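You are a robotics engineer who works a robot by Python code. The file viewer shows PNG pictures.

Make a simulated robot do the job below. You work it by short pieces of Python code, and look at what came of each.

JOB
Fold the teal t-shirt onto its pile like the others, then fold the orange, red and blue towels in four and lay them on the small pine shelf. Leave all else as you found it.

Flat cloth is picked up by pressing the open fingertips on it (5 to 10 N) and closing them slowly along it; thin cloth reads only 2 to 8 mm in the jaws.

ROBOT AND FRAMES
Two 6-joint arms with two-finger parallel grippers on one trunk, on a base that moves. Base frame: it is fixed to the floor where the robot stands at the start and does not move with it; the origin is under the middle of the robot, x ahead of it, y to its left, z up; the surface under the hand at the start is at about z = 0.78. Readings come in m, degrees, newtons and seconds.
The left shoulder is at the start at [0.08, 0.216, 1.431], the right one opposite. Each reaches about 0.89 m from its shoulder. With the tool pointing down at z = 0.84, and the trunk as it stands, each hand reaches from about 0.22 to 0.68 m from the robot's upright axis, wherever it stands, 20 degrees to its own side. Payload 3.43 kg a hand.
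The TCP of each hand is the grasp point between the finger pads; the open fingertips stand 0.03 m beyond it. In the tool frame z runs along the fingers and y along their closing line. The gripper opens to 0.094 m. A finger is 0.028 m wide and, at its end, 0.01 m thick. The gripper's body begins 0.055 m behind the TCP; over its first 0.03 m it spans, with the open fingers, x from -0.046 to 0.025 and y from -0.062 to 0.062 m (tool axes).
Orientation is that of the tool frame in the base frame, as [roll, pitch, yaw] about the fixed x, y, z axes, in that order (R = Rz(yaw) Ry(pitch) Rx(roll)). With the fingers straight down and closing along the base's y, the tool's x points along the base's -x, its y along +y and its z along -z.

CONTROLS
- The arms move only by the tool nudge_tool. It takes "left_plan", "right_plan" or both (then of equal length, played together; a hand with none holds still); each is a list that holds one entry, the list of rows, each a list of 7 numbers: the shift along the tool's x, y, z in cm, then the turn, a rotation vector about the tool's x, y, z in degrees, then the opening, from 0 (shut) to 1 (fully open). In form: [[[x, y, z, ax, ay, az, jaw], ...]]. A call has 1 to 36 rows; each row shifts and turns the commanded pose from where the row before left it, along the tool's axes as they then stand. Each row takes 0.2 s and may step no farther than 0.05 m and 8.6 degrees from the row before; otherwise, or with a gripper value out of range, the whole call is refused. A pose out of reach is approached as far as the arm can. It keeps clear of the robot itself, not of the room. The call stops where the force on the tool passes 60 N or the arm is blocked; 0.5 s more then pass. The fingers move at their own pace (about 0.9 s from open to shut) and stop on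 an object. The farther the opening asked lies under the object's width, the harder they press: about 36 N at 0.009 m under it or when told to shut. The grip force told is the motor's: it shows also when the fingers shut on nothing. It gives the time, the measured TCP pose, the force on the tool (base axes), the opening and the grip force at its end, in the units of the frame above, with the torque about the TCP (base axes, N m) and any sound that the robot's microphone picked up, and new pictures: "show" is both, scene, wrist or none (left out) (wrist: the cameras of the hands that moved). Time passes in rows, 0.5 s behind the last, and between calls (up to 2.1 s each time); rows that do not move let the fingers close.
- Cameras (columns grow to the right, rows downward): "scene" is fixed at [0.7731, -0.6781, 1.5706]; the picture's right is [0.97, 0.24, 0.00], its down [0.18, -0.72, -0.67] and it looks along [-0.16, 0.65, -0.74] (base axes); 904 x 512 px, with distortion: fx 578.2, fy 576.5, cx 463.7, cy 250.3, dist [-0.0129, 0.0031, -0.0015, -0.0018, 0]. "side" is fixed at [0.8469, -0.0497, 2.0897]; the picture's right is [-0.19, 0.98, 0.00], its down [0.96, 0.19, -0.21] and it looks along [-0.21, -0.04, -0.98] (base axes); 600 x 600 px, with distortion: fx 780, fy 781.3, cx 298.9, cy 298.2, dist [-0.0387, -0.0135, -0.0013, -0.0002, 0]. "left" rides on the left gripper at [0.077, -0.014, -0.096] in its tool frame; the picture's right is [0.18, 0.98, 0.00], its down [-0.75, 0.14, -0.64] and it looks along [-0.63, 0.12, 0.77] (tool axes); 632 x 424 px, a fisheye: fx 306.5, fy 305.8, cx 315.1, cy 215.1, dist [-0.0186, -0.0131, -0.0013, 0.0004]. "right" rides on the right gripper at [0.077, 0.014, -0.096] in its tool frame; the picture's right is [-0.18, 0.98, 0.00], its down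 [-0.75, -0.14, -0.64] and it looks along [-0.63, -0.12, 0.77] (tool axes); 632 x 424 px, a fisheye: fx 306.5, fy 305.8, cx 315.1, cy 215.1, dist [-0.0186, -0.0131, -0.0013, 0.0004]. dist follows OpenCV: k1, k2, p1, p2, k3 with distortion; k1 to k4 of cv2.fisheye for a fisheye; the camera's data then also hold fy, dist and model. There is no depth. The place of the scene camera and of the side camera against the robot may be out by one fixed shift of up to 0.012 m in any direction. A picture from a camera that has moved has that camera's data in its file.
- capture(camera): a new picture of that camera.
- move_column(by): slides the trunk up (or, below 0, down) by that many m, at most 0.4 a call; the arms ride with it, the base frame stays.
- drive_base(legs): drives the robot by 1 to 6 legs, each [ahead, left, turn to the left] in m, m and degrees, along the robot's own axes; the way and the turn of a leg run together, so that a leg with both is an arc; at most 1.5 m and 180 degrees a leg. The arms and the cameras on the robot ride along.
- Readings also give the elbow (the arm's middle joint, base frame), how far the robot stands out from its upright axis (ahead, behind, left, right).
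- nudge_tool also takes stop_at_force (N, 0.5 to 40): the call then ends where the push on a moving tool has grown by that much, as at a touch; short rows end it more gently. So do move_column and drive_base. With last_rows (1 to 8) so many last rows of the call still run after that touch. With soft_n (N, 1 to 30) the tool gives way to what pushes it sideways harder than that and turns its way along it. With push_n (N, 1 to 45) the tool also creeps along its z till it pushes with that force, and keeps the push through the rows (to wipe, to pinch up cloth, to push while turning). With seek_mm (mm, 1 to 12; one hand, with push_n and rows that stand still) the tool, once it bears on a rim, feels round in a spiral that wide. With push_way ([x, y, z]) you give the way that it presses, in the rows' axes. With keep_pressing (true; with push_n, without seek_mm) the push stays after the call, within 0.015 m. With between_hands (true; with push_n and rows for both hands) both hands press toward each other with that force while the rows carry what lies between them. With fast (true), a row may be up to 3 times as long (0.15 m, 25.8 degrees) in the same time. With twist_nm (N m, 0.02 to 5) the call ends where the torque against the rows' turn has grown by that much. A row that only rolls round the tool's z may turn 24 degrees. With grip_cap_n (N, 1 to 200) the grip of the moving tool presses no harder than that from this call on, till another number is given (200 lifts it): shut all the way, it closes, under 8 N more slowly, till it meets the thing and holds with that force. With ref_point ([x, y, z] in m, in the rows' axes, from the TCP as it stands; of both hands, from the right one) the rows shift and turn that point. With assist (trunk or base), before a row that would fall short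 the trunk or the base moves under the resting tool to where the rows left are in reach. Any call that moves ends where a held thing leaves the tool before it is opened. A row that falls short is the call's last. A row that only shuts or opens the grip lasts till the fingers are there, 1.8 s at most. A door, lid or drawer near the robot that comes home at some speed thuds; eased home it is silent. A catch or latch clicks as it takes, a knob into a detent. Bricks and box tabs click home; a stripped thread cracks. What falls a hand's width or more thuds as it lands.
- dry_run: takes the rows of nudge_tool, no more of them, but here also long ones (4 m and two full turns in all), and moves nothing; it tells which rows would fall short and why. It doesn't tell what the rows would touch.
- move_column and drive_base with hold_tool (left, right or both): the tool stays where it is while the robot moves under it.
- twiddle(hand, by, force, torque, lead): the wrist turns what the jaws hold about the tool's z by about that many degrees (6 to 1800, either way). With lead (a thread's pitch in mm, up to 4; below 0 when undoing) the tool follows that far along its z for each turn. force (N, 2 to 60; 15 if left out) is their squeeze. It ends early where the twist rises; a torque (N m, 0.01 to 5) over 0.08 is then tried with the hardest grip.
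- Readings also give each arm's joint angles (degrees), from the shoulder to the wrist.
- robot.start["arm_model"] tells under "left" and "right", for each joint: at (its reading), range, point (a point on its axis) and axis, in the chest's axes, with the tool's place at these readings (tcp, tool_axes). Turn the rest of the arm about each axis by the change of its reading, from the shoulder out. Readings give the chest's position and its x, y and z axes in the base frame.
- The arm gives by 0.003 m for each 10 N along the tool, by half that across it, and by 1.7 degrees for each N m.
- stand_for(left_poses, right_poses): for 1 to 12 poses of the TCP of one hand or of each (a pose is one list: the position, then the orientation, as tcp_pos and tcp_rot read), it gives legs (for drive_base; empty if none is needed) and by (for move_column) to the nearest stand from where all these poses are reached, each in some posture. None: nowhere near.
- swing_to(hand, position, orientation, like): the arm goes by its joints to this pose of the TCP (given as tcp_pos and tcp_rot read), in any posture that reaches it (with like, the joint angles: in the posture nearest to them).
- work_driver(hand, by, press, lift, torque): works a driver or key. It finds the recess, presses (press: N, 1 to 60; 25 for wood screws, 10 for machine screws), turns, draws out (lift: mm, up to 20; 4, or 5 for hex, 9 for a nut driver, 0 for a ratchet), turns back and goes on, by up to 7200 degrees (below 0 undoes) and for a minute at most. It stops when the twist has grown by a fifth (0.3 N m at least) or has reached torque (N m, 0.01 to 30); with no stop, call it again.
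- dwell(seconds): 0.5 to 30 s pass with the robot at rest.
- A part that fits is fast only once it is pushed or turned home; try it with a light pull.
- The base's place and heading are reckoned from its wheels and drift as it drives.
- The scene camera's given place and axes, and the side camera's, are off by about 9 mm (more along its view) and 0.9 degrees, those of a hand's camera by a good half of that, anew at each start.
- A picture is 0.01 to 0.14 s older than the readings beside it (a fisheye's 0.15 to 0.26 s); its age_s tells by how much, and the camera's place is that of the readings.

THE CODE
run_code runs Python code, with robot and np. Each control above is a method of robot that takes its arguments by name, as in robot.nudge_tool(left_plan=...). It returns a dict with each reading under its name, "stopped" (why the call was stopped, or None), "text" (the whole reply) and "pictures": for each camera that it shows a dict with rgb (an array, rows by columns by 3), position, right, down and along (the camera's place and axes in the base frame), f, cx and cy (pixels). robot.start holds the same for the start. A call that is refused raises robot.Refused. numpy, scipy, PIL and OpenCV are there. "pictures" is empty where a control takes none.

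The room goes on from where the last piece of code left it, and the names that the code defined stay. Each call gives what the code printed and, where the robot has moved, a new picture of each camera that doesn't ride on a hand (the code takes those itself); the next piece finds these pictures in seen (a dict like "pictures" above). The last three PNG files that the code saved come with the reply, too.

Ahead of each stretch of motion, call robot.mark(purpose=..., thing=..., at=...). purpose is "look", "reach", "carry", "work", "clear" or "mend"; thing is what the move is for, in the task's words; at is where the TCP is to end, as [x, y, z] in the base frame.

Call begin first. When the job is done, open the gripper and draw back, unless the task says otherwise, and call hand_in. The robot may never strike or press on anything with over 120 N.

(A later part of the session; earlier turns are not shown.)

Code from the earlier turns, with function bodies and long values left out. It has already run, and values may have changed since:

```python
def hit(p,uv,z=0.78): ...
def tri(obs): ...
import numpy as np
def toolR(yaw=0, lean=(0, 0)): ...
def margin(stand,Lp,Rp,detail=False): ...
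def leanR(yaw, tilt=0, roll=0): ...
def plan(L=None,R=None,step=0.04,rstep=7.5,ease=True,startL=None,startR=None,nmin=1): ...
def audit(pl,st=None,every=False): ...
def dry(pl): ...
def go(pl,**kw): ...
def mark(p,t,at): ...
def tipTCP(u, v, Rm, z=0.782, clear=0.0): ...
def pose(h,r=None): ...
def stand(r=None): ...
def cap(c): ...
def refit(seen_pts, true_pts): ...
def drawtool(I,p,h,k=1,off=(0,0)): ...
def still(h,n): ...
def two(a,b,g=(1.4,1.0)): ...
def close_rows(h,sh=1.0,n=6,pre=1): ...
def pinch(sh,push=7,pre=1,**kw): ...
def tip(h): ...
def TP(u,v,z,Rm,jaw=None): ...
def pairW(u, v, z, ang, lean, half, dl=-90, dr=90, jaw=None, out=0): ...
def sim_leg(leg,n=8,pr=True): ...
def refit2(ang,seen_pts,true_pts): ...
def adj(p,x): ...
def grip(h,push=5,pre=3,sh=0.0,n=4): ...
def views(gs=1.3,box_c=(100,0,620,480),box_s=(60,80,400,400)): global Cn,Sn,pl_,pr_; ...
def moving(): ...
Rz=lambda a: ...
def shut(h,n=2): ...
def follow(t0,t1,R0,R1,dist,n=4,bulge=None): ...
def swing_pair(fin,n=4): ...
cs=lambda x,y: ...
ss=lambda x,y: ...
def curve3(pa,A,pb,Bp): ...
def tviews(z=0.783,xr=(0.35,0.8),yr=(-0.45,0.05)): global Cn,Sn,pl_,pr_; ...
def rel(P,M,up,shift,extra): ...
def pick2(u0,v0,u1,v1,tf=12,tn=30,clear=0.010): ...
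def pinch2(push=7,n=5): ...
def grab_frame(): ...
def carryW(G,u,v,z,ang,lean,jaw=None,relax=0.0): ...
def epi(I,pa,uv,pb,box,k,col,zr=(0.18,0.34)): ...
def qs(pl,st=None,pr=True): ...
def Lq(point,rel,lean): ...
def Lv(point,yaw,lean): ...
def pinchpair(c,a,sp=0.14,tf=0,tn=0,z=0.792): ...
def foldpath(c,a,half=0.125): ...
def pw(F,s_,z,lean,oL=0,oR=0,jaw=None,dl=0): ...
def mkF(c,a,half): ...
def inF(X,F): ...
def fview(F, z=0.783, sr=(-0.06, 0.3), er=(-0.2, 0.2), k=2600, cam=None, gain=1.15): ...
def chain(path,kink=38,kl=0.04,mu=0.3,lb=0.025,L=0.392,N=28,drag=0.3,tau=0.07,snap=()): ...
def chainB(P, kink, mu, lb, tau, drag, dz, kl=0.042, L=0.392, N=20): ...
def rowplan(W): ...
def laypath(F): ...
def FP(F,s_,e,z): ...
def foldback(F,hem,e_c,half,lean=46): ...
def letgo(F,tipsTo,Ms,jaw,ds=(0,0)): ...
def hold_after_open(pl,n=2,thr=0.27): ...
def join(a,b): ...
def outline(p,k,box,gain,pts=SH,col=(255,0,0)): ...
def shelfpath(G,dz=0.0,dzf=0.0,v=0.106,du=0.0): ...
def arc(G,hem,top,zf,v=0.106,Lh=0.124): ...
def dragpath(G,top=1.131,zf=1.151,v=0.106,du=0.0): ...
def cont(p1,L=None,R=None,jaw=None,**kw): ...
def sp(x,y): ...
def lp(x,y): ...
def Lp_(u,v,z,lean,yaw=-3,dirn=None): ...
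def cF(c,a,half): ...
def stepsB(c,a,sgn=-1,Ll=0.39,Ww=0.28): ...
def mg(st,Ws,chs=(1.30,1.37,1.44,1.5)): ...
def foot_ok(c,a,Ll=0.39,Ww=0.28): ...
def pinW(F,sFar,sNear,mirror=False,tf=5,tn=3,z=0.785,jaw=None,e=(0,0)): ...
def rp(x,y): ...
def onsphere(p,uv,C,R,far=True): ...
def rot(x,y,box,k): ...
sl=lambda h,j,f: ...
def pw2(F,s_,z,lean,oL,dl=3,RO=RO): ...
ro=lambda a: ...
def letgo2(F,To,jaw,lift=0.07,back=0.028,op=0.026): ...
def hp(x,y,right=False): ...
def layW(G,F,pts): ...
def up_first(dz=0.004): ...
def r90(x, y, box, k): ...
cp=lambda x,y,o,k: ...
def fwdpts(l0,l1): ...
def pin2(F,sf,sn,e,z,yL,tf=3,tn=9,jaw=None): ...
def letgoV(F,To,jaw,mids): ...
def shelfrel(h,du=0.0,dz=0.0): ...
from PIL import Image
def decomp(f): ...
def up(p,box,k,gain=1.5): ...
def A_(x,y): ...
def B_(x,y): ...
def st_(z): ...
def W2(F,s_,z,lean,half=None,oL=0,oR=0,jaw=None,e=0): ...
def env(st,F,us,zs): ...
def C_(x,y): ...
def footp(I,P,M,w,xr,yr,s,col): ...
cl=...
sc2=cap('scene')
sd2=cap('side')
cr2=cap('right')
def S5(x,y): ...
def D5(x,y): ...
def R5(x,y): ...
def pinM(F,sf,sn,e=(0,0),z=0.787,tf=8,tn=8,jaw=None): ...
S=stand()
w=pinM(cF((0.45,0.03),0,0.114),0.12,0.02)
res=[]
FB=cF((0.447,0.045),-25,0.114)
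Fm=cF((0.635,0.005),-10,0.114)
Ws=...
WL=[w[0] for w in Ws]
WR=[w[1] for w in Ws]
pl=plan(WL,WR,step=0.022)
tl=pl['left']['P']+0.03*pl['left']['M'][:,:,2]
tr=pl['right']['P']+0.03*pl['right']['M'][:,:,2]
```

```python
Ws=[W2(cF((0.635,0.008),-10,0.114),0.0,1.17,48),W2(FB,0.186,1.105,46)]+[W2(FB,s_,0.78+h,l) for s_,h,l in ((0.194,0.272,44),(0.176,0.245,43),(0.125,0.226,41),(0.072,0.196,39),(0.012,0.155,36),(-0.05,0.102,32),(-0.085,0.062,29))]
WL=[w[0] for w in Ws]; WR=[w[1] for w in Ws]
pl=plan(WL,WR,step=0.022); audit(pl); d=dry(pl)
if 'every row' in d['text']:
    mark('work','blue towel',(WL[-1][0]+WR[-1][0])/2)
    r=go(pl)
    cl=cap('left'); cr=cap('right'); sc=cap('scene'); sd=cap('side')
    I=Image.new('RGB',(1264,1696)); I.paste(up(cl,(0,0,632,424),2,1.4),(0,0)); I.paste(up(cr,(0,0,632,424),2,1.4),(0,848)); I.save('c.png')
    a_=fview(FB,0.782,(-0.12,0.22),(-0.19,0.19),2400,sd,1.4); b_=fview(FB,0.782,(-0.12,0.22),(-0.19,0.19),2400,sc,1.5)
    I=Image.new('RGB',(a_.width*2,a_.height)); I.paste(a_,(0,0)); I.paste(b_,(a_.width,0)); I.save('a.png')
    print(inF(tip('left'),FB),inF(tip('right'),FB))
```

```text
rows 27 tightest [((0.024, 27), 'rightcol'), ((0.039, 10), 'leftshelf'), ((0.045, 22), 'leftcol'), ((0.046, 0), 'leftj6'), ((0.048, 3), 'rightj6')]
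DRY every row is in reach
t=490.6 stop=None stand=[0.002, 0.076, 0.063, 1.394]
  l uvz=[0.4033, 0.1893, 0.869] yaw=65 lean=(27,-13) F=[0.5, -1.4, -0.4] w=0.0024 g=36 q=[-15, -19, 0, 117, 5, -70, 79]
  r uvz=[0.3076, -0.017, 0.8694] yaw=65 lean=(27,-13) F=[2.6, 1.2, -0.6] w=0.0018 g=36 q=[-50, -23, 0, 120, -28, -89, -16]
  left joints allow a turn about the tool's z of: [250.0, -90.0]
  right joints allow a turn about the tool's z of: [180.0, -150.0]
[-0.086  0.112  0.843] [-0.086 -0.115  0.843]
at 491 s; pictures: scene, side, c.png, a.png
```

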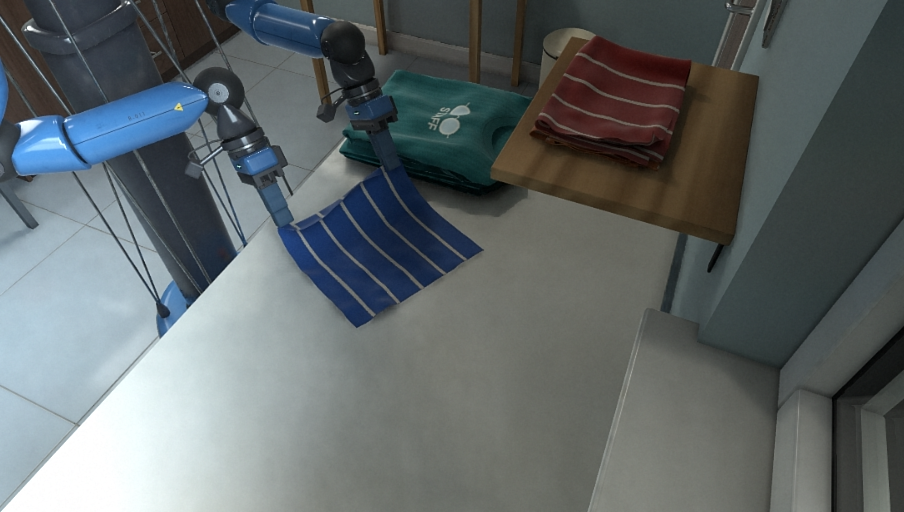

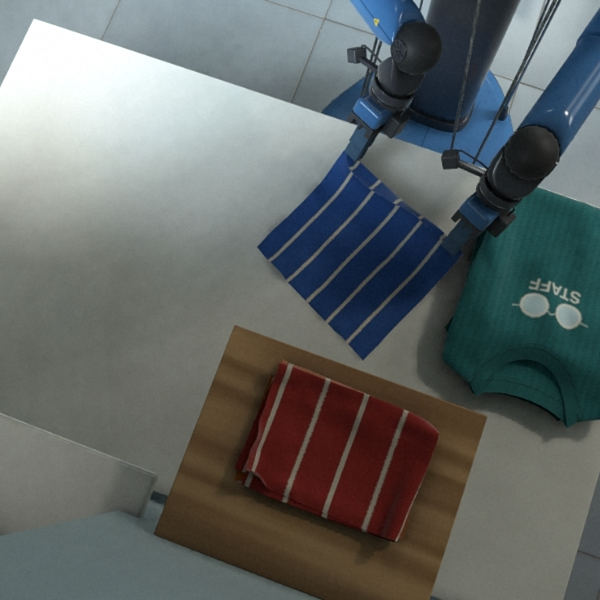

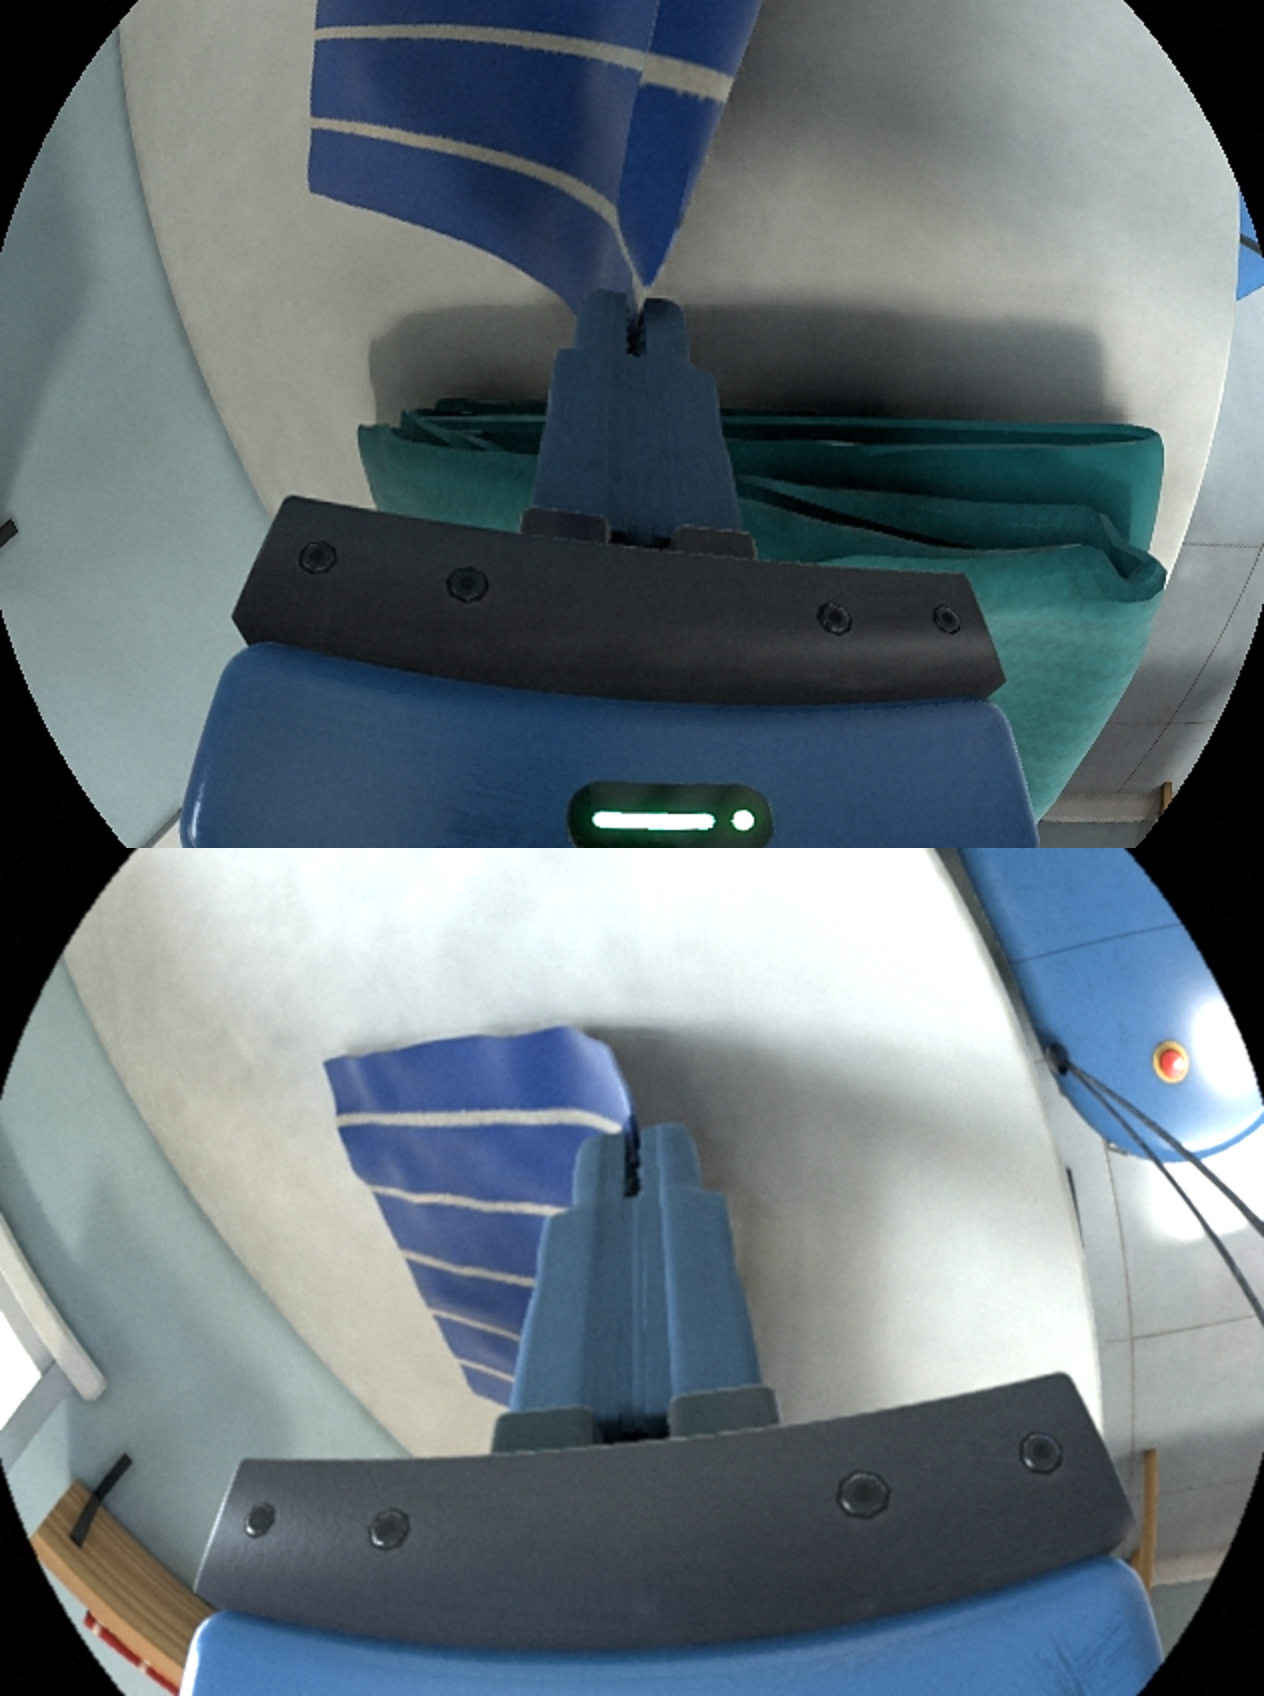

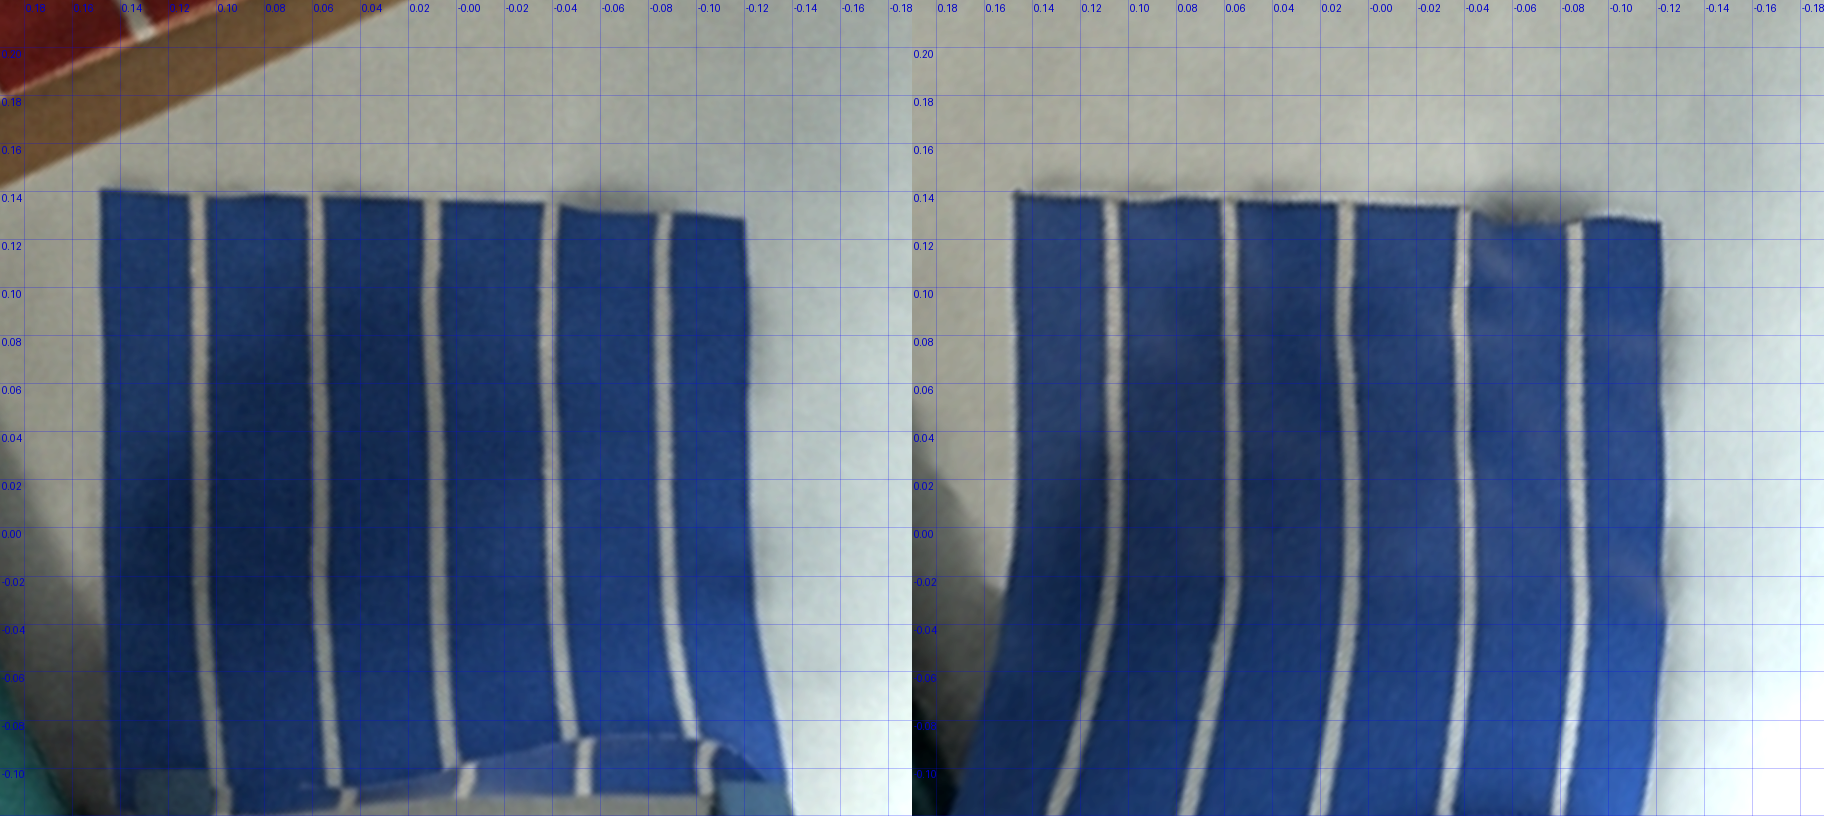

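```python
def cbias(h):
    M=pose(h)[1]
    return 0.0023*M[:,1] if h=='left' else -0.0047*M[:,1]-0.0035*M[:,0]
def hb(p,h):
    q=dict(p); q['position']=np.asarray(p['position'])+cbias(h); return q
print('L free',inF(hit(hb(cl,'left'),C_(311,191),0.782),FB),'stripe',inF(hit(hb(cl,'left'),C_(312,123),0.782),FB))
print('R free',inF(hit(hb(cr,'right'),C_(324,1061),0.782),FB),'stripe',inF(hit(hb(cr,'right'),C_(337,1121),0.782),FB))
a_=up(sc,(260,140,420,260),6,1.5); drawtool(a_,sc,'left',6,(260,140)); drawtool(a_,sc,'right',6,(260,140))
b_=up(sd,(325,135,475,275),6,1.5); drawtool(b_,sd,'left',6,(325,135)); drawtool(b_,sd,'right',6,(325,135))
I=Image.new('RGB',(1860,840)); I.paste(a_,(0,0)); I.paste(b_,(960,0)); I.save('a.png')
```

```text
L free [0.132 0.142 0.782] stripe [0.13  0.104 0.782]
R free [ 0.134 -0.129  0.782] stripe [ 0.147 -0.091  0.782]
at 491 s; pictures: a.png
```

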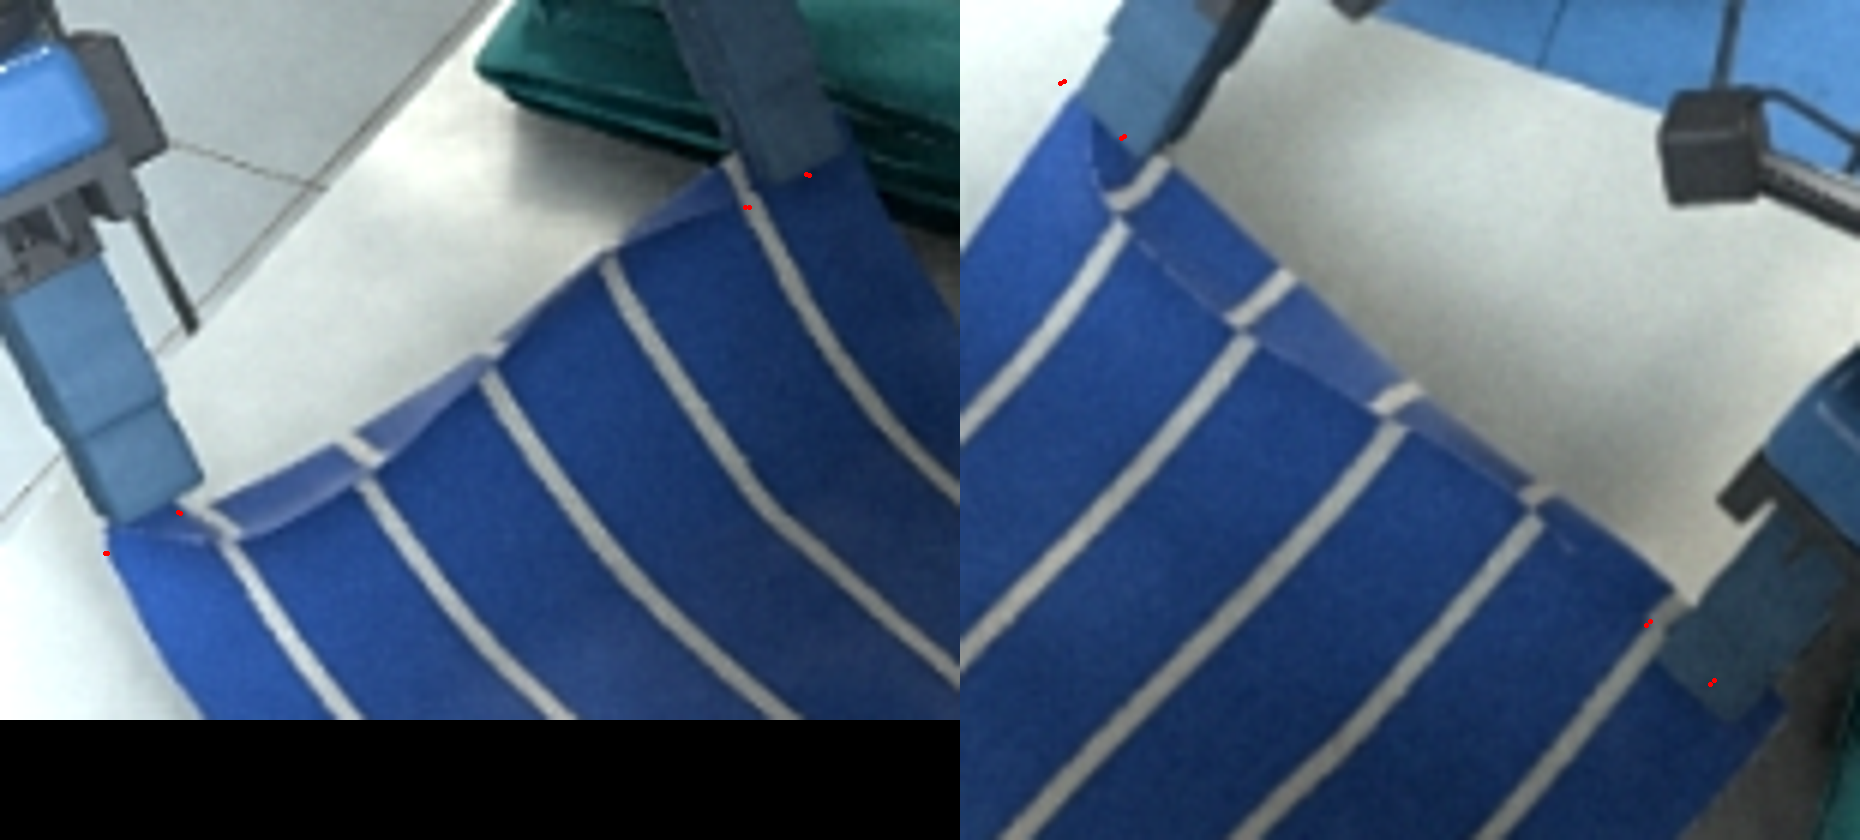

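```python
FB2=cF(FP(FB,0,0.0045,0)[:2],-26.2,0.1143)
pts=((-0.055,0.083,27),(-0.01,0.094,23),(0.04,0.082,18),(0.078,0.055,14),(0.099,0.028,11),(0.105,0.013,10))
Ws=[W2(FB2,s_,0.78+h,l) for s_,h,l in pts]
WL=[w[0] for w in Ws]; WR=[w[1] for w in Ws]
pl=plan(WL,WR,step=0.018); audit(pl); d=dry(pl)
print(inF(WL[-1][0]+0.03*WL[-1][1][:,2],FB),inF(WR[-1][0]+0.03*WR[-1][1][:,2],FB))
if 'every row' in d['text']:
    mark('work','blue towel',(WL[-1][0]+WR[-1][0])/2)
    r=go(pl)
    cl=cap('left'); cr=cap('right'); sc=cap('scene'); sd=cap('side')
    I=Image.new('RGB',(1264,1696)); I.paste(up(cl,(0,0,632,424),2,1.5),(0,0)); I.paste(up(cr,(0,0,632,424),2,1.5),(0,848)); I.save('c.png')
    up(sc,(290,180,510,350),7,1.7).save('a.png')
    print(inF(tip('left'),FB),inF(tip('right'),FB))
```

```text
rows 15 tightest [((0.024, 0), 'rightcol'), ((0.045, 1), 'leftcol'), ((0.057, 15), 'leftreach'), ((0.076, 0), 'two')]
DRY every row is in reach
[0.107 0.117 0.793] [ 0.103 -0.112  0.793]
t=494.3 stop=None stand=[0.002, 0.076, 0.063, 1.394]
  l uvz=[0.5887, 0.1076, 0.822] yaw=63 lean=(9,-4) F=[-1.6, -0.4, -0.7] w=0.0024 g=36 q=[-20, 26, 0, 60, 1, -76, 83]
  r uvz=[0.4881, -0.099, 0.822] yaw=64 lean=(9,-5) F=[1.8, 1.5, 0.5] w=0.0016 g=36 q=[-8, 4, 0, 91, -6, -87, -55]
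  left joints allow a turn about the tool's z of: [250.0, -90.0]
  right joints allow a turn about the tool's z of: [220.0, -110.0]
[0.107 0.117 0.792] [ 0.103 -0.113  0.792]
at 494 s; pictures: scene, side, c.png, a.png
```

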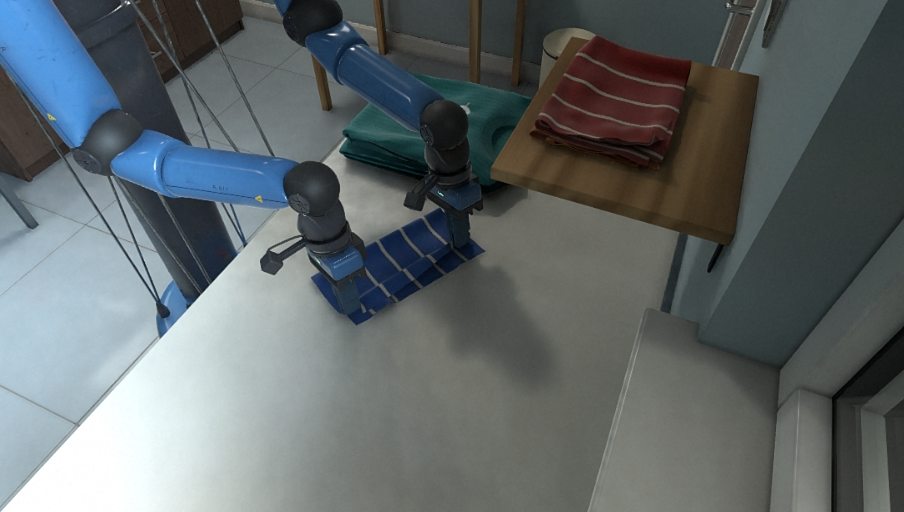

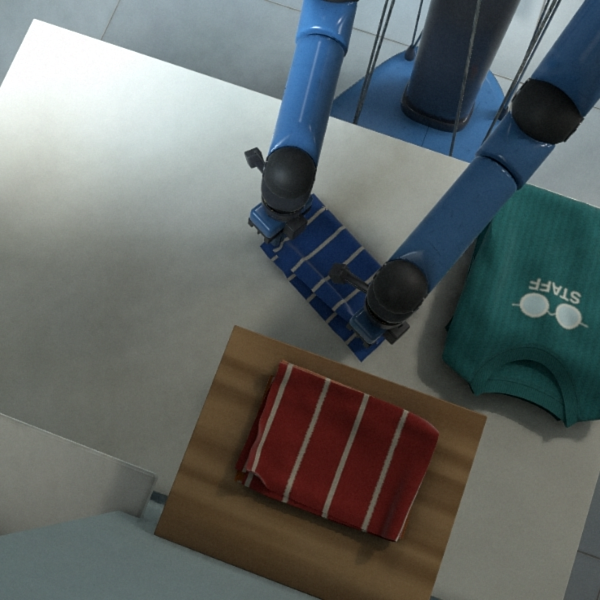

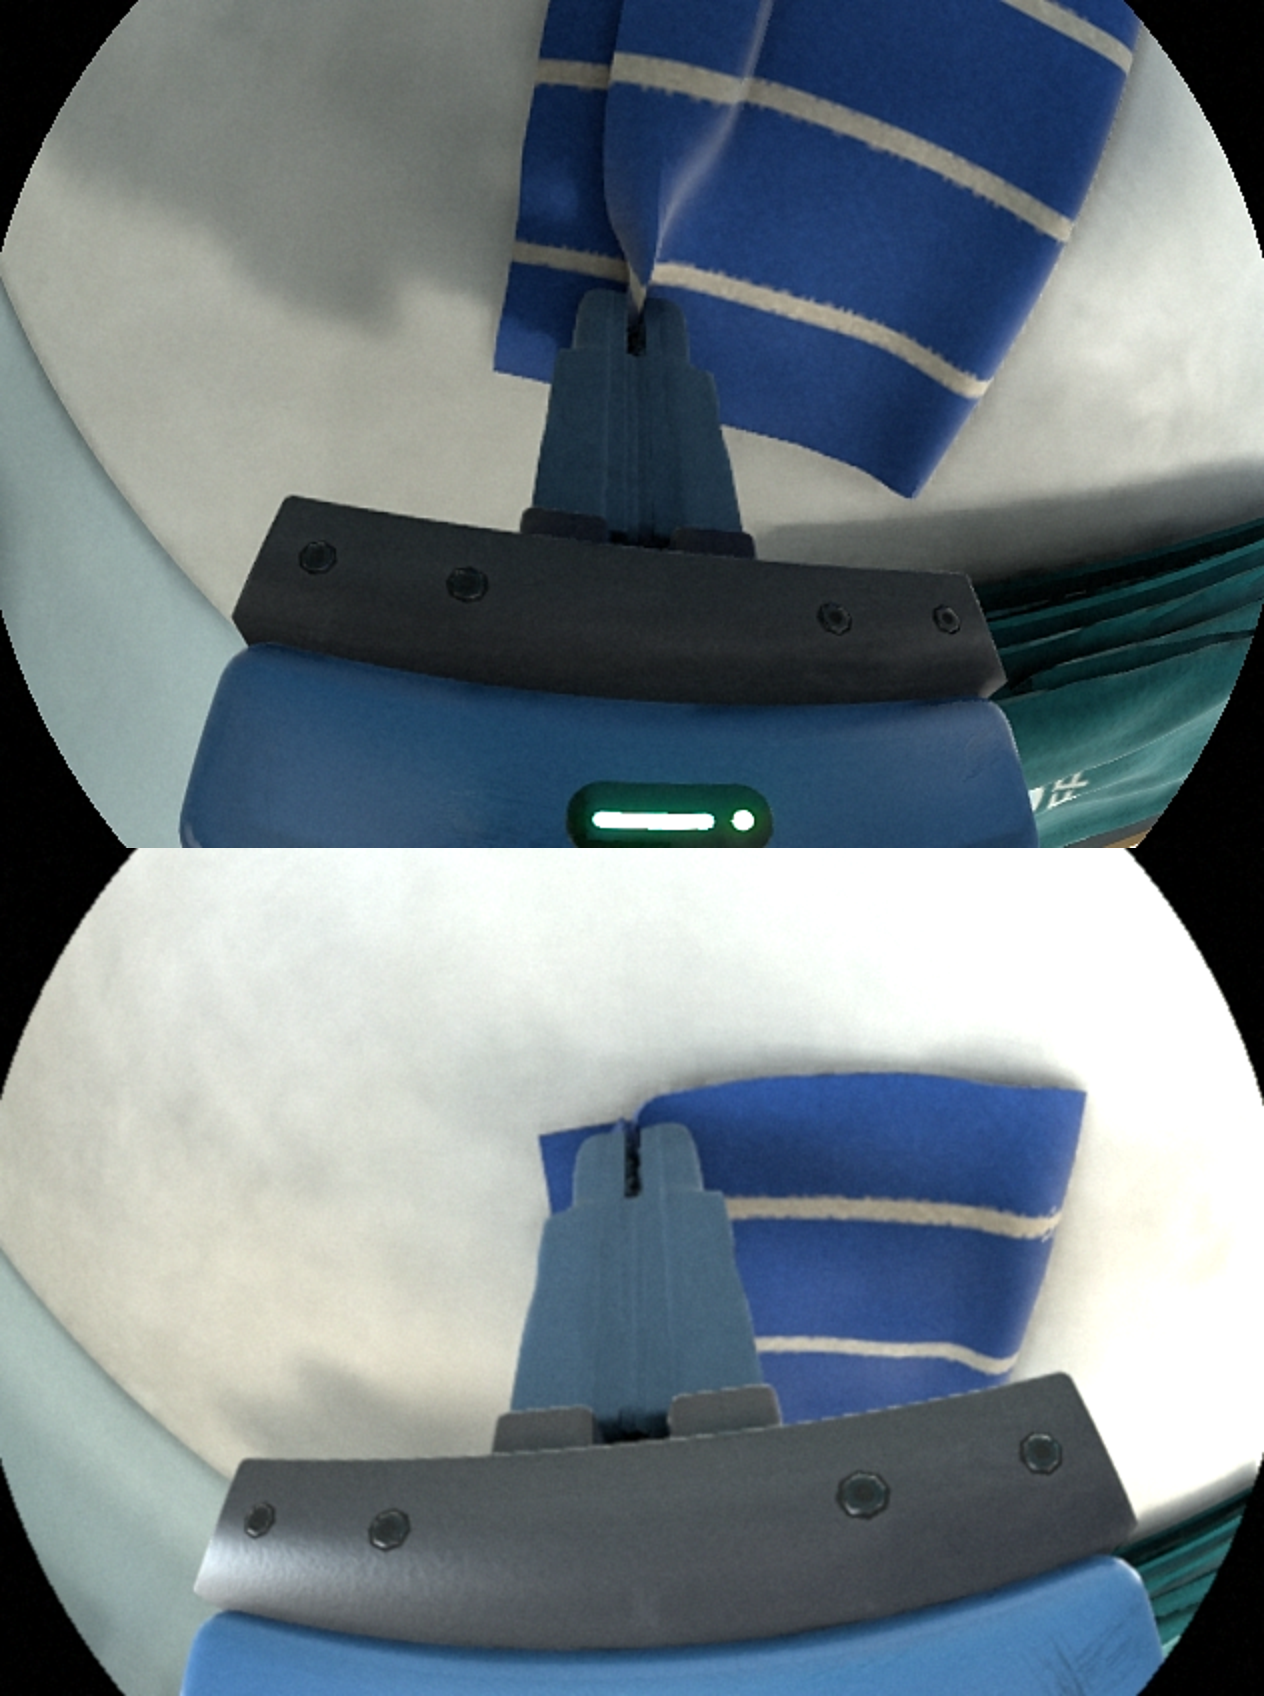

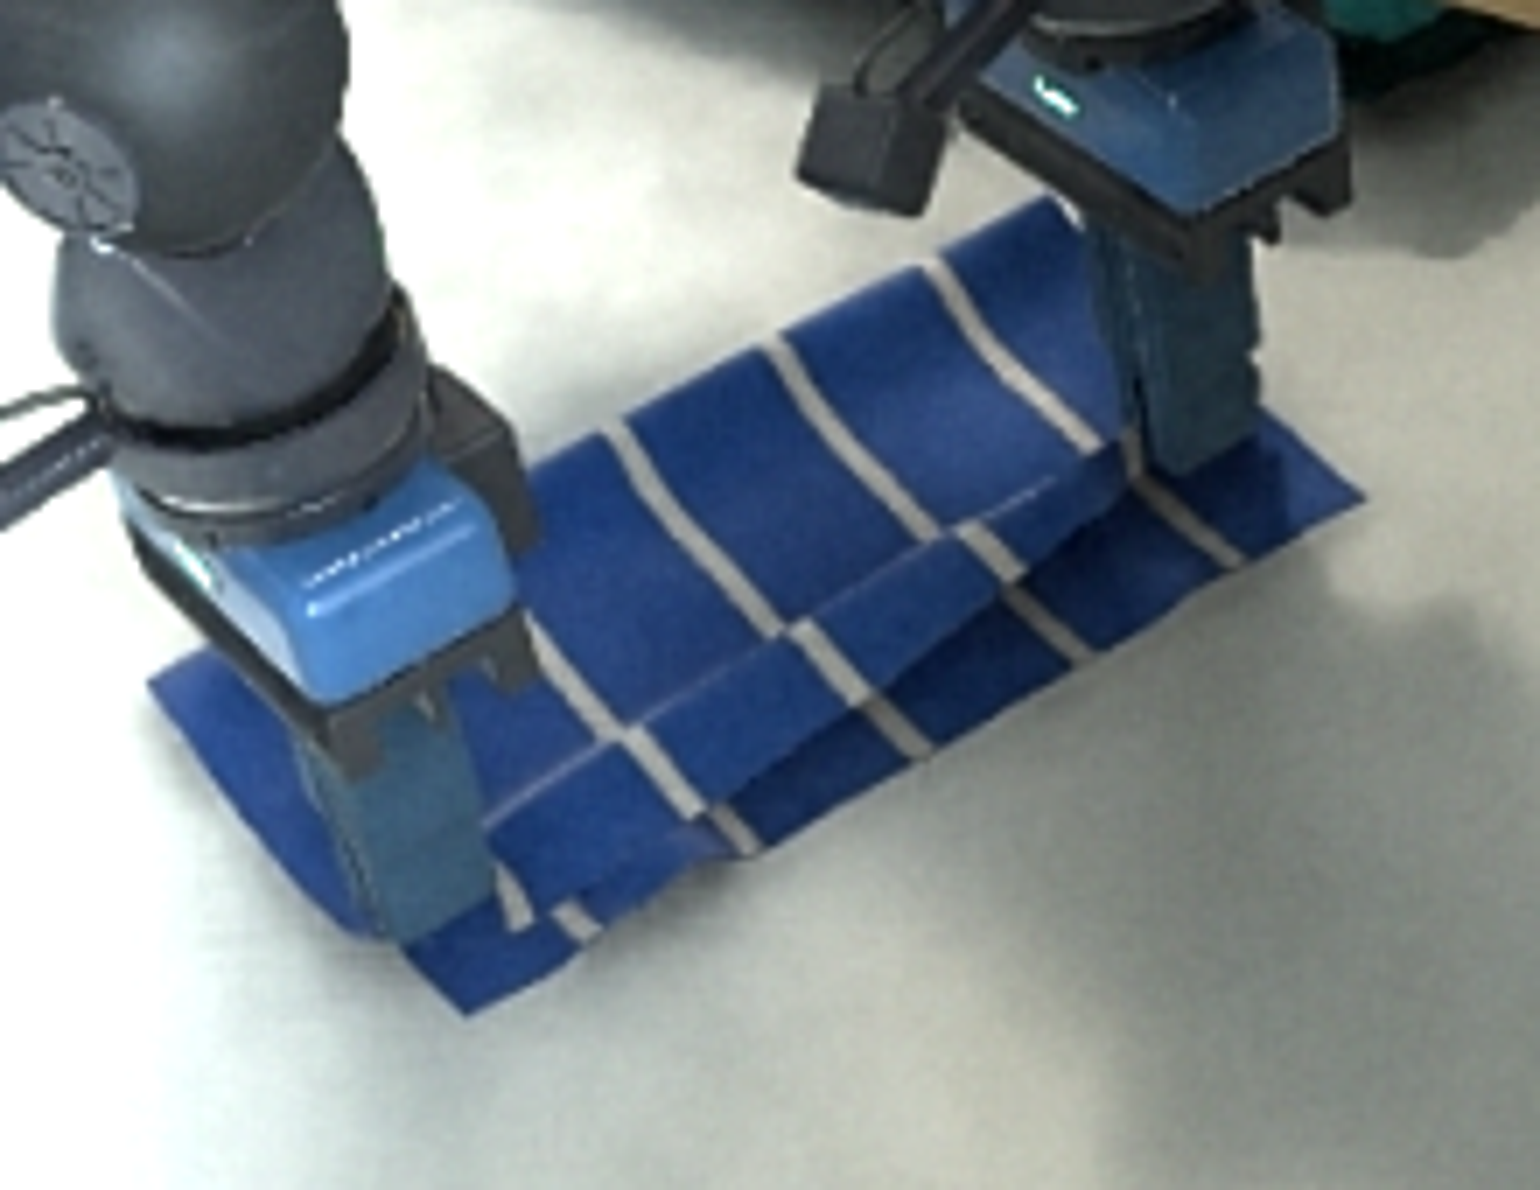

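```python
FB3=cF(FP(FB,0,0.0055,0)[:2],-25.5,0.05)
Hv=pinM(FB3,0.119,0.017,z=0.84,tf=8,tn=9,jaw=0.06)
PLc,MLc=pose('left'); PRc,MRc=pose('right')
p1=rowplan([[(PLc+[0,0,0.001],MLc,0.036),(PRc+[0,0,0.001],MRc,0.036)]]*2+[[(PLc+[0,0,0.004],MLc,0.04),(PRc+[0,0,0.004],MRc,0.04)]])
a=FB3['a']
WL=[TP(*FP(FB3,0.102,0.112,0.83),Rz(a)@toolR(86,(9,0)),0.045),TP(*FP(FB3,0.05,0.065,0.865),Rz(a)@toolR(42,(9,0)),0.055),Hv[0]]
WR=[TP(*FP(FB3,0.102,-0.115,0.83),Rz(a)@toolR(94,(9,0)),0.045),TP(*FP(FB3,0.118,-0.065,0.865),Rz(a)@toolR(138,(0,3)),0.055),Hv[1]]
pl=cont(p1,WL,WR,step=0.03); audit(pl); d=dry(pl); q=qs(pl,pr=False); print(q['left'][-1].round(0),q['right'][-1].round(0))
```

```text
rows 18 tightest [((0.011, 18), 'two'), ((0.04, 17), 'leftcol'), ((0.045, 12), 'rightj6'), ((0.054, 0), 'rightcol'), ((0.056, 0), 'leftreach')]
DRY every row is in reach
[-34.  10.  92.  -1. -93.   8.   0.] [ -14.   27.   67.    5. -100. -140.    0.]
at 494 s; pictures: scene, side
```

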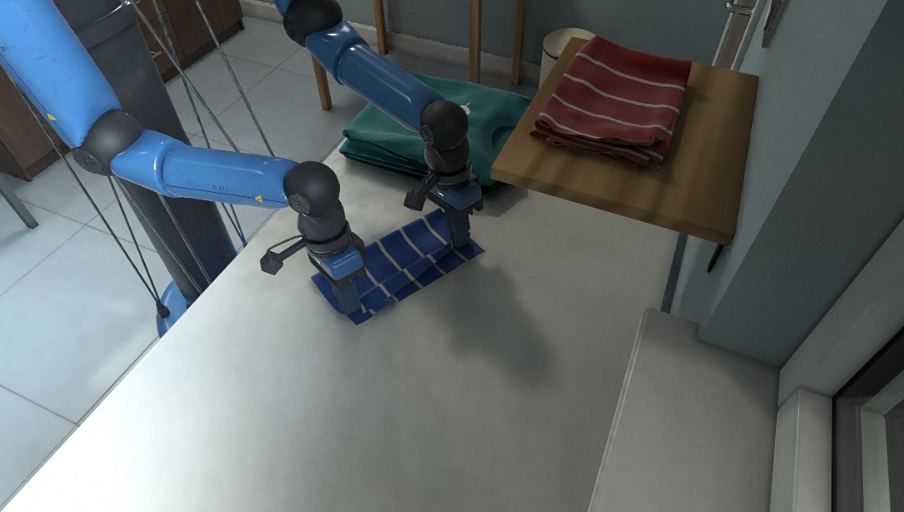

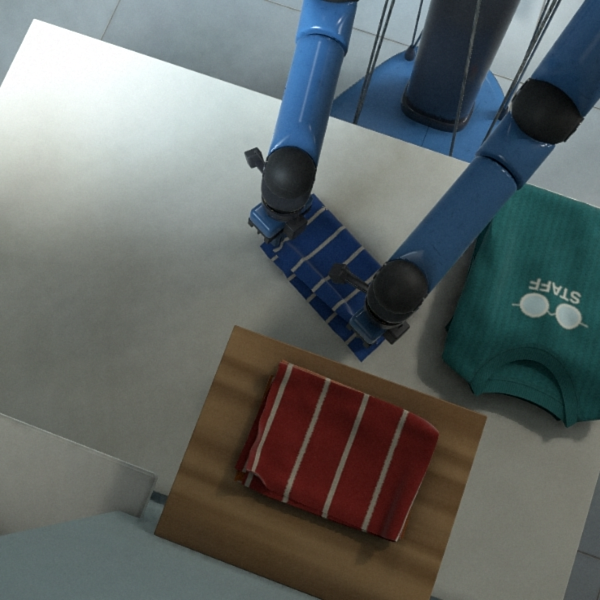

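```python
pl=cont(p1,WL[:1],WR[:1],step=0.02)
mark('clear','blue towel',(WL[0][0]+WR[0][0])/2)
r=go(pl)
cl=cap('left'); cr=cap('right'); sc=cap('scene'); sd=cap('side')
I=Image.new('RGB',(1264,1696)); I.paste(up(cl,(0,0,632,424),2,1.5),(0,0)); I.paste(up(cr,(0,0,632,424),2,1.5),(0,848)); I.save('c.png')
up(sc,(290,180,510,350),7,1.7).save('a.png')
```

```text
t=496.1 stop=None stand=[0.002, 0.076, 0.063, 1.394]
  l uvz=[0.5857, 0.1092, 0.8593] yaw=61 lean=(8,-4) F=[0.3, -1.3, -0.7] w=0.0447 g=0 q=[-20, 24, 0, 69, 1, -84, 80]
  r uvz=[0.487, -0.0952, 0.8595] yaw=68 lean=(8,-4) F=[0.3, 1.0, -1.5] w=0.0445 g=0 q=[-9, 4, 0, 98, -6, -94, -60]
  left joints allow a turn about the tool's z of: [250.0, -90.0]
  right joints allow a turn about the tool's z of: [230.0, -110.0]
at 496 s; pictures: scene, side, c.png, a.png
```

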